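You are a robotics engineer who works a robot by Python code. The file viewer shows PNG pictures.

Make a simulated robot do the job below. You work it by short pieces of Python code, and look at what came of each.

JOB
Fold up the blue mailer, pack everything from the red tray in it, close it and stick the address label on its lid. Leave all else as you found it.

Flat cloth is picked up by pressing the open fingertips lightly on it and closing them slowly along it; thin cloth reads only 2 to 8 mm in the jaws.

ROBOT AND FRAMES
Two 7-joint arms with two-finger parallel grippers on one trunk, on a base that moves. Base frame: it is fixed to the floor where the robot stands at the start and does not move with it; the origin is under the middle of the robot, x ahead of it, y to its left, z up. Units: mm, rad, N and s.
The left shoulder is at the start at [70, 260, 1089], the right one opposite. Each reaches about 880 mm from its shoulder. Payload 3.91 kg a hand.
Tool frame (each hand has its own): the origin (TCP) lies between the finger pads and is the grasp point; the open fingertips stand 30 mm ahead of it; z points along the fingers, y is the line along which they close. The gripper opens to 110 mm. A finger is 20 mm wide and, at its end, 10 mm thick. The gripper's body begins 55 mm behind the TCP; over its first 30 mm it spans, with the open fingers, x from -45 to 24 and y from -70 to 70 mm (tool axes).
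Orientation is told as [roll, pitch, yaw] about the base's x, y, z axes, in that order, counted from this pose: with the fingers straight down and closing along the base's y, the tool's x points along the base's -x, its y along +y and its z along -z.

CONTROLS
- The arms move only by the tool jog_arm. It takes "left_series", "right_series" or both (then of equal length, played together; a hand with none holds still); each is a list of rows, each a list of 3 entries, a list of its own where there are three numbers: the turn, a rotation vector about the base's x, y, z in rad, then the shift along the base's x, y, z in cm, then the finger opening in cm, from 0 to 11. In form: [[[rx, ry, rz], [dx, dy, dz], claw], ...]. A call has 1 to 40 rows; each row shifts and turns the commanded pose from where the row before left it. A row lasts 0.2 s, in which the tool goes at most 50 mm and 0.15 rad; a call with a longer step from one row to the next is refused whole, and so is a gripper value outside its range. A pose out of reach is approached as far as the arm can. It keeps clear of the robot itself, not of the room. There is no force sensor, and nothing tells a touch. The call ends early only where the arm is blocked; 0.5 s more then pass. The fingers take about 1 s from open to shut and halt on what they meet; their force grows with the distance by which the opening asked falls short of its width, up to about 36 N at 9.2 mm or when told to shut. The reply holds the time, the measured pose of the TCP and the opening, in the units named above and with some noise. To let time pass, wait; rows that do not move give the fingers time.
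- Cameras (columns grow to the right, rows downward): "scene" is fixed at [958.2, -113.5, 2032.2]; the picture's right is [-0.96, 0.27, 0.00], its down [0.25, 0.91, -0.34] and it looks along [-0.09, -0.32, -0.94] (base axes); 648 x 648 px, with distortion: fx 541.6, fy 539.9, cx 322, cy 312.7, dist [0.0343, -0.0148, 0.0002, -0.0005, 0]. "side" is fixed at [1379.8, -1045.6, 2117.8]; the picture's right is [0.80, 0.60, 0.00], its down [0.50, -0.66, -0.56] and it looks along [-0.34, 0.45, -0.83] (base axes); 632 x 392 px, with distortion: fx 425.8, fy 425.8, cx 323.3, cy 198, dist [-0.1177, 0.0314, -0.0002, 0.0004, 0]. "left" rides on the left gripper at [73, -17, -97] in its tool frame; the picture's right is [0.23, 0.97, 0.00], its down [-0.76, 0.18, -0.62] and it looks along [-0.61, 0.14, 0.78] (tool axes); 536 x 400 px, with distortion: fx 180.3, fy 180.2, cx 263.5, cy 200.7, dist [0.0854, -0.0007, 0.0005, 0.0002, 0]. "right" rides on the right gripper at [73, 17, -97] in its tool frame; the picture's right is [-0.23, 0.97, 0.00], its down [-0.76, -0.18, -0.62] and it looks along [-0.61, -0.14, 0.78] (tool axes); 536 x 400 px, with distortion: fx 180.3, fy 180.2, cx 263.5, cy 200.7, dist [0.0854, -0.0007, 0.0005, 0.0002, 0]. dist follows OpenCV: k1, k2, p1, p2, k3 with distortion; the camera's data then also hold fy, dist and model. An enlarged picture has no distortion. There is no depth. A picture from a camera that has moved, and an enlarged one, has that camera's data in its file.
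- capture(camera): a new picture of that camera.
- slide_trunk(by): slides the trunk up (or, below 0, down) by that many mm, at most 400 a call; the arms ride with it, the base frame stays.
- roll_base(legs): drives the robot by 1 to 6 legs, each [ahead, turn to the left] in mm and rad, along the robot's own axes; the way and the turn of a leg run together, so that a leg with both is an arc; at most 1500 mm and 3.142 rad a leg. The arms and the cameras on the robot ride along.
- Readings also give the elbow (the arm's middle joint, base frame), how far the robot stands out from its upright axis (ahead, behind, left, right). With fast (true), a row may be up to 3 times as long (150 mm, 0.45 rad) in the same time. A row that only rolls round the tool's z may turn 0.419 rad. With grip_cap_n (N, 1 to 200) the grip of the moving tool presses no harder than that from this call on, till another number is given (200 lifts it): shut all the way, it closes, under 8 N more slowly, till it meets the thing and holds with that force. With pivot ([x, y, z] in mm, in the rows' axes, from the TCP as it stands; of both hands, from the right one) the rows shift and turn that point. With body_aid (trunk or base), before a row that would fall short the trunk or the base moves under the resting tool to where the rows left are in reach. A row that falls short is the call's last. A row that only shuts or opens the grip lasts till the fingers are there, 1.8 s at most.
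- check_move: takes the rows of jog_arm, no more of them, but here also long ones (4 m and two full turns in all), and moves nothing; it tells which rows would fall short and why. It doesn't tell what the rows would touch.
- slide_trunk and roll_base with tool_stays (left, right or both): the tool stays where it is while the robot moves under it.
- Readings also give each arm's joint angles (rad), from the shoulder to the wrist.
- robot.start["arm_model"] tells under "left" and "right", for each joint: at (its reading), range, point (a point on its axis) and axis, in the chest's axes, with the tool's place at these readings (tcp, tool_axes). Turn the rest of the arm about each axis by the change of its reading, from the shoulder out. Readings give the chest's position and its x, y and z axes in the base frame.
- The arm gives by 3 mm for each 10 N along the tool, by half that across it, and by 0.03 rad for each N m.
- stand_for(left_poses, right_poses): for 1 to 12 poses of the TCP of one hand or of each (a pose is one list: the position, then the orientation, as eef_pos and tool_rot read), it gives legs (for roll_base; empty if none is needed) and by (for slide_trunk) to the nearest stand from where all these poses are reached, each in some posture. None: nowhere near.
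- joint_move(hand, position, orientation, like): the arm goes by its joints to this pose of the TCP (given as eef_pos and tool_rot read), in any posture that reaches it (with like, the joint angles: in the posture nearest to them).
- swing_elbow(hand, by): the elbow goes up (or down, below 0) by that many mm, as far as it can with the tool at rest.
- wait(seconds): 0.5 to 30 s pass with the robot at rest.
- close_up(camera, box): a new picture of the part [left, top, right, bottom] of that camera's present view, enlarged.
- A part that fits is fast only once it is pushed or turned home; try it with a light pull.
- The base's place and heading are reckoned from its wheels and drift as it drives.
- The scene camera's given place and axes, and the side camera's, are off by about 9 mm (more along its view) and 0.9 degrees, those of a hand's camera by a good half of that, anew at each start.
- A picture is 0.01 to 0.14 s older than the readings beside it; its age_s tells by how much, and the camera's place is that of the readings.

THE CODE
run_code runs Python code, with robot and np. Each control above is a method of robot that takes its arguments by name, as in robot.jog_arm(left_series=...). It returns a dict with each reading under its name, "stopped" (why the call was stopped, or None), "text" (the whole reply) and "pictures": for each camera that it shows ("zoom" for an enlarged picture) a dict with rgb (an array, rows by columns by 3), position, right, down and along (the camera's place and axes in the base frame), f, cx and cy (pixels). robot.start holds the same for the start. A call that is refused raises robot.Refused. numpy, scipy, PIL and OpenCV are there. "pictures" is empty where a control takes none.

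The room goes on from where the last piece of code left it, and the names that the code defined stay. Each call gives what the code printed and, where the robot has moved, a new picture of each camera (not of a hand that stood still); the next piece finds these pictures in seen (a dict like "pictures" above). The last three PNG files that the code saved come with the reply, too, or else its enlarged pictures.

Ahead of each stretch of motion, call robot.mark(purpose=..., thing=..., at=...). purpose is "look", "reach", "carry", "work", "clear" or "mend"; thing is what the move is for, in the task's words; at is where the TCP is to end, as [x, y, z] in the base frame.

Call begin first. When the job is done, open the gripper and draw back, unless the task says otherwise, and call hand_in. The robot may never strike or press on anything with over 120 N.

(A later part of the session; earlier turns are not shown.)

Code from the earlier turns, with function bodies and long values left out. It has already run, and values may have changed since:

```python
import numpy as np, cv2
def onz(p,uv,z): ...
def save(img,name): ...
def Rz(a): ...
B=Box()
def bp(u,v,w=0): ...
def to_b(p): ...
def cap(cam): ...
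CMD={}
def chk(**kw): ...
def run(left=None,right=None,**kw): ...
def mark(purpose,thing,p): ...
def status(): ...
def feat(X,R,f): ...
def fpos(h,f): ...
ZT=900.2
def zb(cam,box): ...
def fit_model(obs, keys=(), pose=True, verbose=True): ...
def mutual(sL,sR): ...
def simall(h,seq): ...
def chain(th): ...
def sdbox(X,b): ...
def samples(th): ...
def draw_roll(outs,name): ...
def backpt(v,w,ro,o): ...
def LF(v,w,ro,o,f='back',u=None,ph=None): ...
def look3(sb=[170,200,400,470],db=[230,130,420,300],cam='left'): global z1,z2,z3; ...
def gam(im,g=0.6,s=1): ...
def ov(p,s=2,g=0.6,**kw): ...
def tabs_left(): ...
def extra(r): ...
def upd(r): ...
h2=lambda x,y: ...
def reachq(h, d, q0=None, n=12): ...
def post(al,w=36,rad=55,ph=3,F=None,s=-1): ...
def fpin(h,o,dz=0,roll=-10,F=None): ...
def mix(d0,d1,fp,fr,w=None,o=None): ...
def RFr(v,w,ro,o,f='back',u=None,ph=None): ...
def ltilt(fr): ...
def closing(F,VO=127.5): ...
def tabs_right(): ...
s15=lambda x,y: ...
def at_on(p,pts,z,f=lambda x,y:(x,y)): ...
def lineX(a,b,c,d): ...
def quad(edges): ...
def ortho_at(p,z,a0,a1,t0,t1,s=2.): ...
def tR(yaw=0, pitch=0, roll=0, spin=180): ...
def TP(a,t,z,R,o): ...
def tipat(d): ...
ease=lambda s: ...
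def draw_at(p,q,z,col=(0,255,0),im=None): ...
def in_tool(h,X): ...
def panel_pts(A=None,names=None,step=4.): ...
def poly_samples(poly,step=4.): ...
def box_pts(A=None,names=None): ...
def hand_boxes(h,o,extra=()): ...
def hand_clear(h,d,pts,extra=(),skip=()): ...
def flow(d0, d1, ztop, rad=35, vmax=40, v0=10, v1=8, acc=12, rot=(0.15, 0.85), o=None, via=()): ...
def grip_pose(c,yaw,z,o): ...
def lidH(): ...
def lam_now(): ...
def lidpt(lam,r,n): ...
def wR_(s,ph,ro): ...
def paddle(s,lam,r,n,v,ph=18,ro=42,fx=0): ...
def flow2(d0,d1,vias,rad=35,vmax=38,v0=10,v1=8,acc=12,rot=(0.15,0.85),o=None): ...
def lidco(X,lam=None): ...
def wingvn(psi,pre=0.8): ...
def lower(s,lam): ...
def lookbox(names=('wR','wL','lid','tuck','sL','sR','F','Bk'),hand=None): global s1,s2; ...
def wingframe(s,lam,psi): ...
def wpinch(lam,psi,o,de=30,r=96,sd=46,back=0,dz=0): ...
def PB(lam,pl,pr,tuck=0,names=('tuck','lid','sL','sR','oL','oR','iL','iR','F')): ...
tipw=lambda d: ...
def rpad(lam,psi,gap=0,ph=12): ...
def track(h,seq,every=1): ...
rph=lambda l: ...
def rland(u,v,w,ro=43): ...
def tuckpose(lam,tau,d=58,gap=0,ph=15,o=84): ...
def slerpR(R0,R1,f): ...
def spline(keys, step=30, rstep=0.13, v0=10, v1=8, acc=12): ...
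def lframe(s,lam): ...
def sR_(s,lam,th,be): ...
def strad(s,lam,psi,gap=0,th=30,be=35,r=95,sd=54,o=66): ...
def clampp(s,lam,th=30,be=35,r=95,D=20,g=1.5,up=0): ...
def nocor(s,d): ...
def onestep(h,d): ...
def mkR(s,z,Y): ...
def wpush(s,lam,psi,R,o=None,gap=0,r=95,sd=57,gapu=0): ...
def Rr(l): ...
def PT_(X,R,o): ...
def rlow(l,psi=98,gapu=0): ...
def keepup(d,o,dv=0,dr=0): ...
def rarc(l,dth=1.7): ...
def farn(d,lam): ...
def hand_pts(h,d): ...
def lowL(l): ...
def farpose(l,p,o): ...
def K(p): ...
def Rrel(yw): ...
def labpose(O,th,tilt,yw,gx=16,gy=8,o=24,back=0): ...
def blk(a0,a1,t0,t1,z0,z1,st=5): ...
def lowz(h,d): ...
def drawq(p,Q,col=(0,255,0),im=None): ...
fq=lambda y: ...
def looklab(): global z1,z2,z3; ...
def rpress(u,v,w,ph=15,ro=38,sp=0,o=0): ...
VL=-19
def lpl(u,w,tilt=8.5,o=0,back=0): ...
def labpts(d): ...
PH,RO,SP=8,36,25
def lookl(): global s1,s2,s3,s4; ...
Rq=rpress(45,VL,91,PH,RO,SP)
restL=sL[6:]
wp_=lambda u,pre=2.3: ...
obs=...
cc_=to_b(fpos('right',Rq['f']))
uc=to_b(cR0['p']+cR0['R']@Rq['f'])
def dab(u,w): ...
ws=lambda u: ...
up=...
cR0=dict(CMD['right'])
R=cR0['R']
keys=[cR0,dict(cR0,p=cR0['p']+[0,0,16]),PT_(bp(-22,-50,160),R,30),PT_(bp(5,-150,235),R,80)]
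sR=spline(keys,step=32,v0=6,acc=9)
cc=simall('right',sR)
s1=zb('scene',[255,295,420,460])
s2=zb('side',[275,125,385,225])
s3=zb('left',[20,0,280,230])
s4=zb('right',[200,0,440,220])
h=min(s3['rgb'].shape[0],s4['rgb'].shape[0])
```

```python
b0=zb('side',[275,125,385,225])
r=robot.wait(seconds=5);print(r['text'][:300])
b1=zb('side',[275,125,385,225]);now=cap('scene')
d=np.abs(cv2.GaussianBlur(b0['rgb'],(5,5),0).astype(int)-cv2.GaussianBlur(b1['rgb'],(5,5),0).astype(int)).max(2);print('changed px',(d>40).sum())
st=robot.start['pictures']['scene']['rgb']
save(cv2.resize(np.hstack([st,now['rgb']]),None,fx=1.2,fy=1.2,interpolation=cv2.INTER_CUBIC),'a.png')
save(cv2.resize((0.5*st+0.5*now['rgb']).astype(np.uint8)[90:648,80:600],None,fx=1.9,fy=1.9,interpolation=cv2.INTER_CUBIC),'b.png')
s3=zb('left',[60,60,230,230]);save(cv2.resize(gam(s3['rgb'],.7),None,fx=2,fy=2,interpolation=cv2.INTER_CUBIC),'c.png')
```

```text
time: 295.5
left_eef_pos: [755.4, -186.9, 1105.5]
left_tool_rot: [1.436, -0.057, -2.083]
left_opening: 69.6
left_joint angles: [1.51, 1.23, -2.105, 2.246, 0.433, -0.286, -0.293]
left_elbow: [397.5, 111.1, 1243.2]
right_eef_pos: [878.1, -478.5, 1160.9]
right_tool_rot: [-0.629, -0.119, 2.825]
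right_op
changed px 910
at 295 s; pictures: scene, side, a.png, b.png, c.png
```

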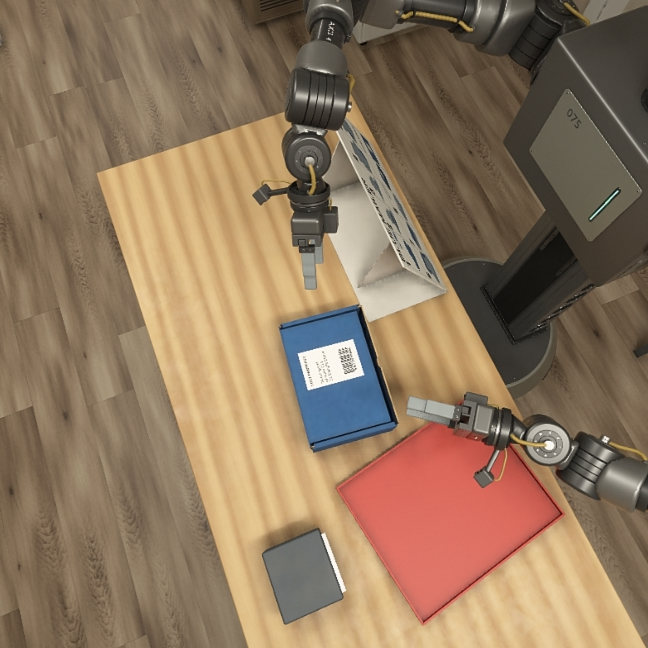

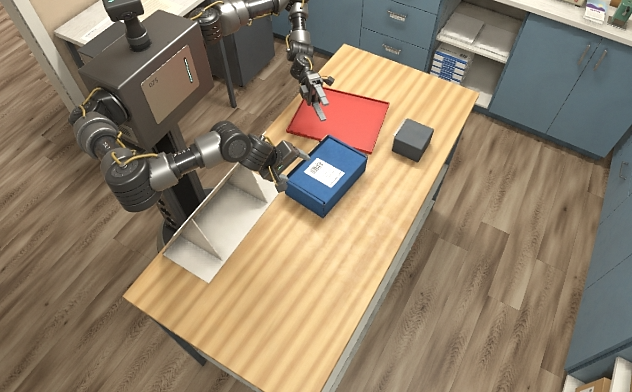

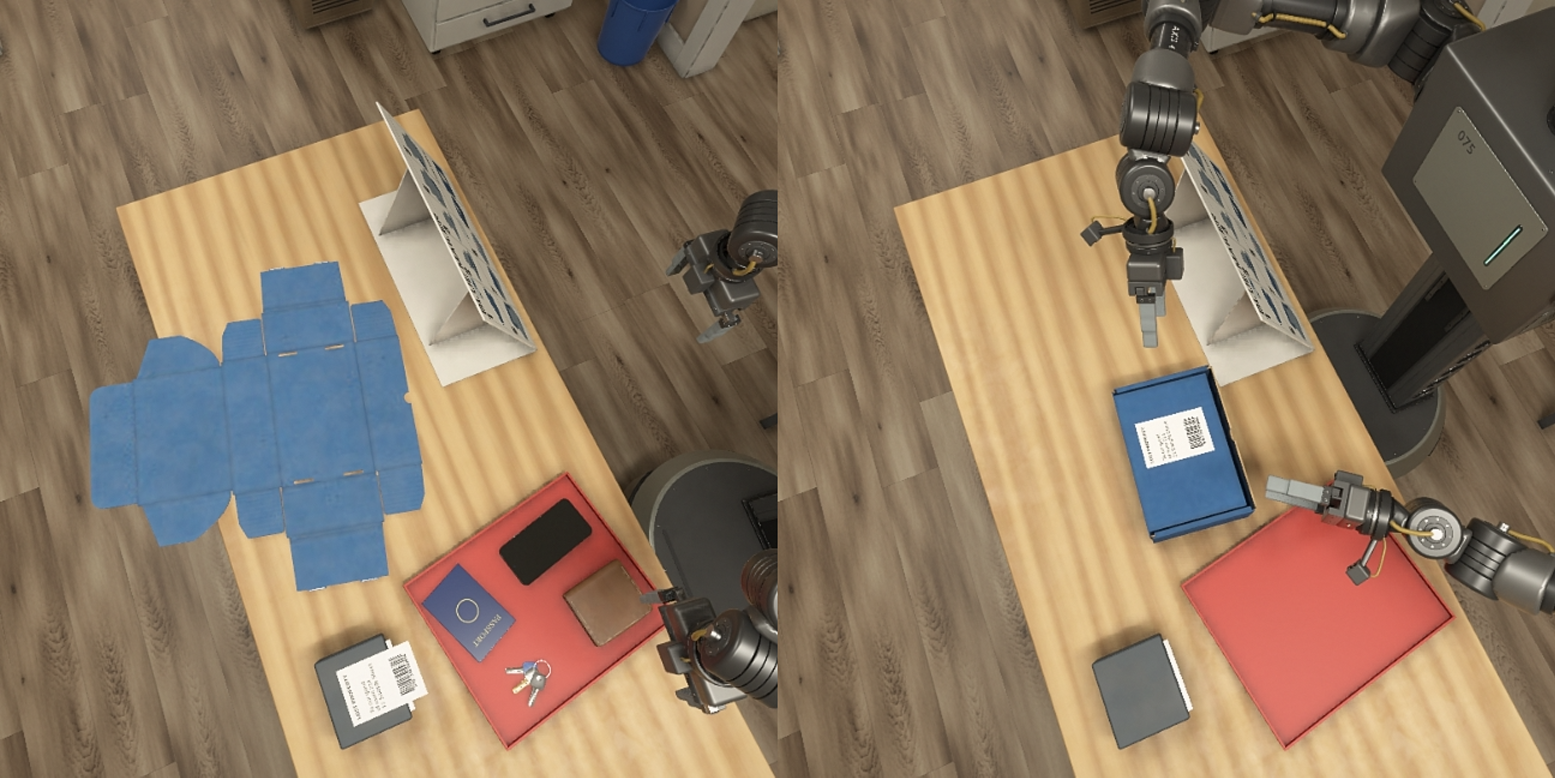

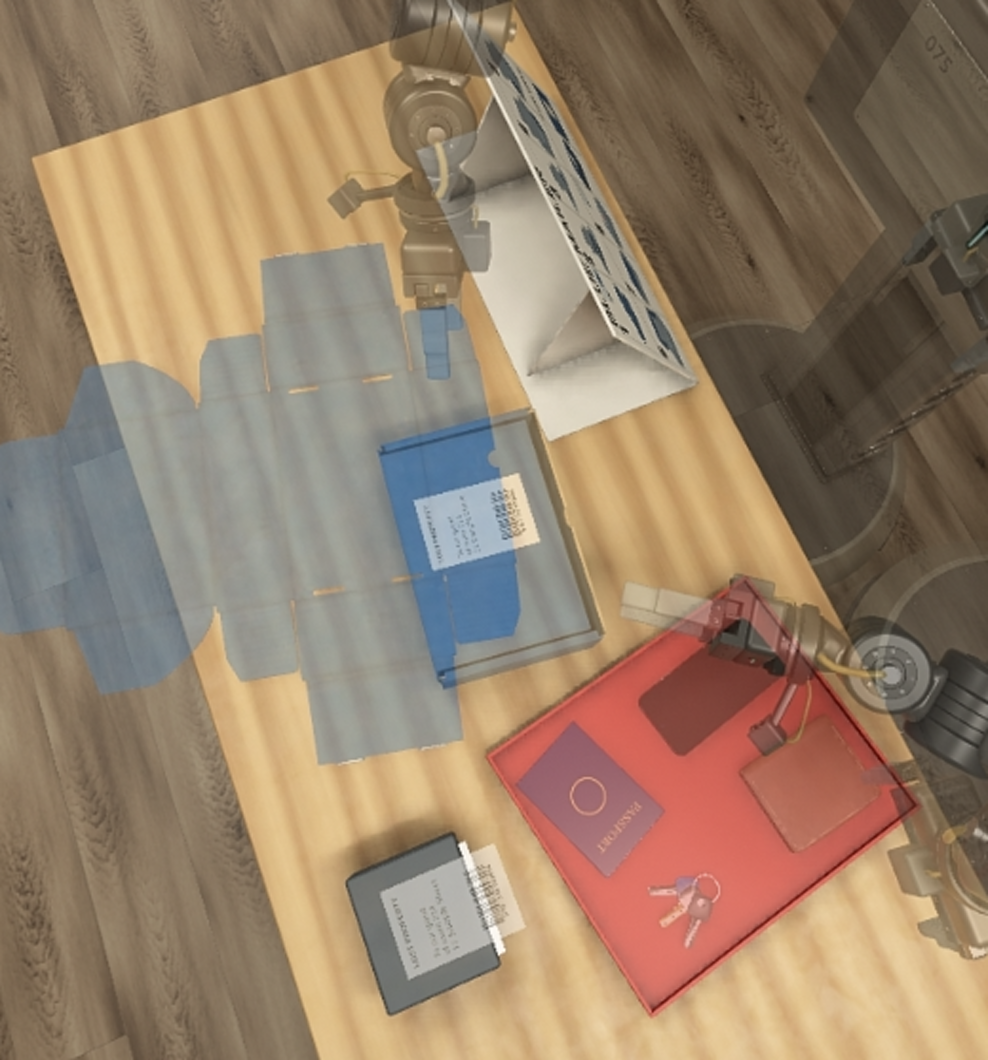

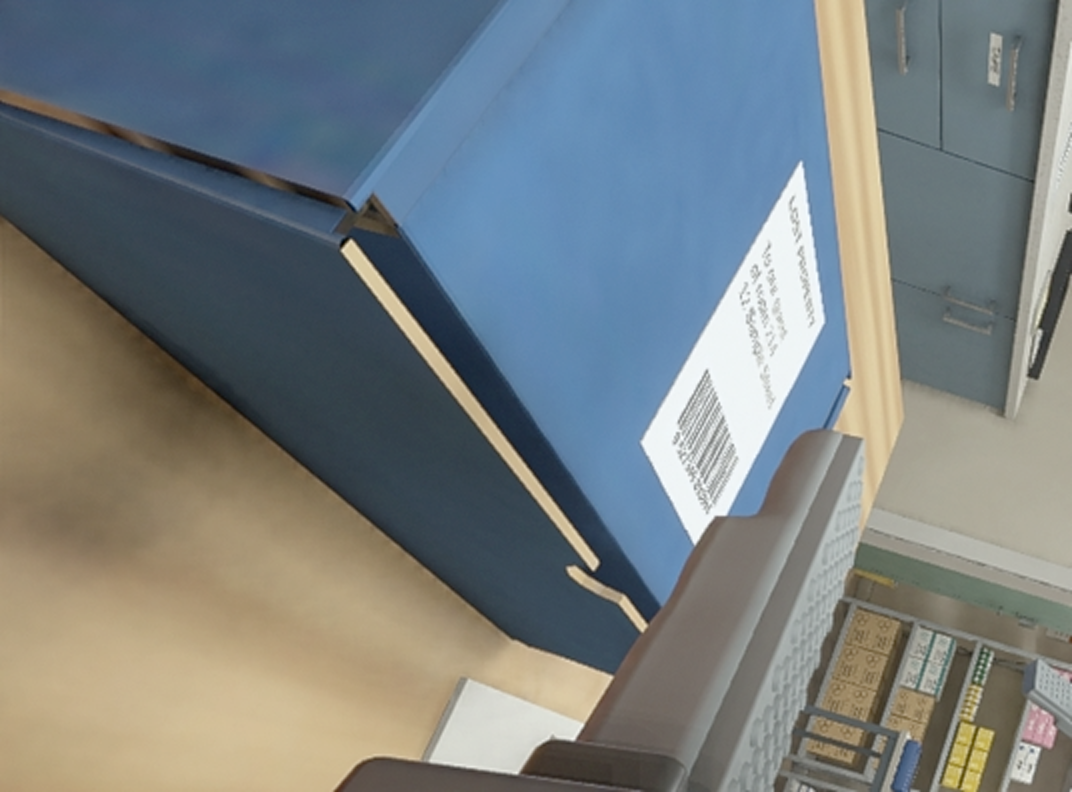

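```python
im=b1['rgb'].copy();im[d>40]=(255,0,255);save(cv2.resize(im,None,fx=2,fy=2,interpolation=cv2.INTER_NEAREST),'a.png')
ys,xs=np.nonzero(d>40);print(xs.min(),xs.max(),ys.min(),ys.max())
```

```text
0 235 40 263
at 295 s; pictures: a.png
```

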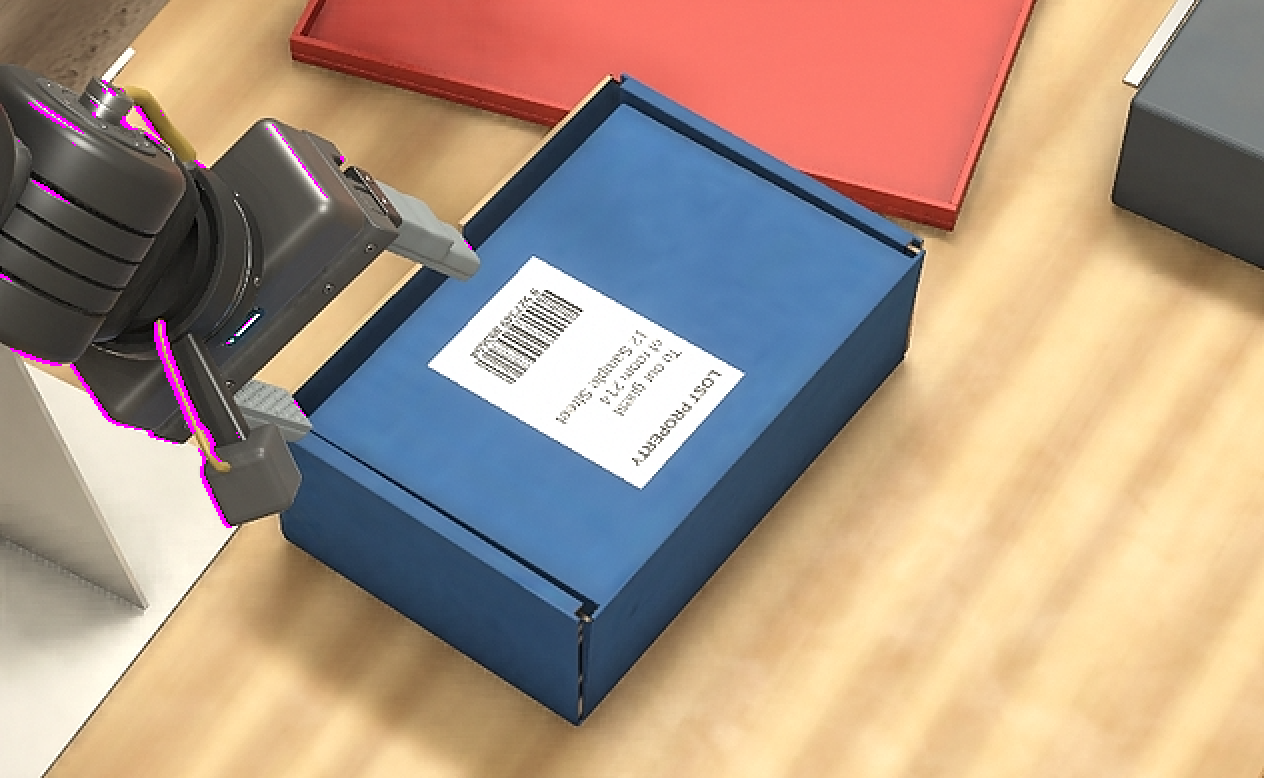

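Request:
hand_in()

```text
Handed in.
```

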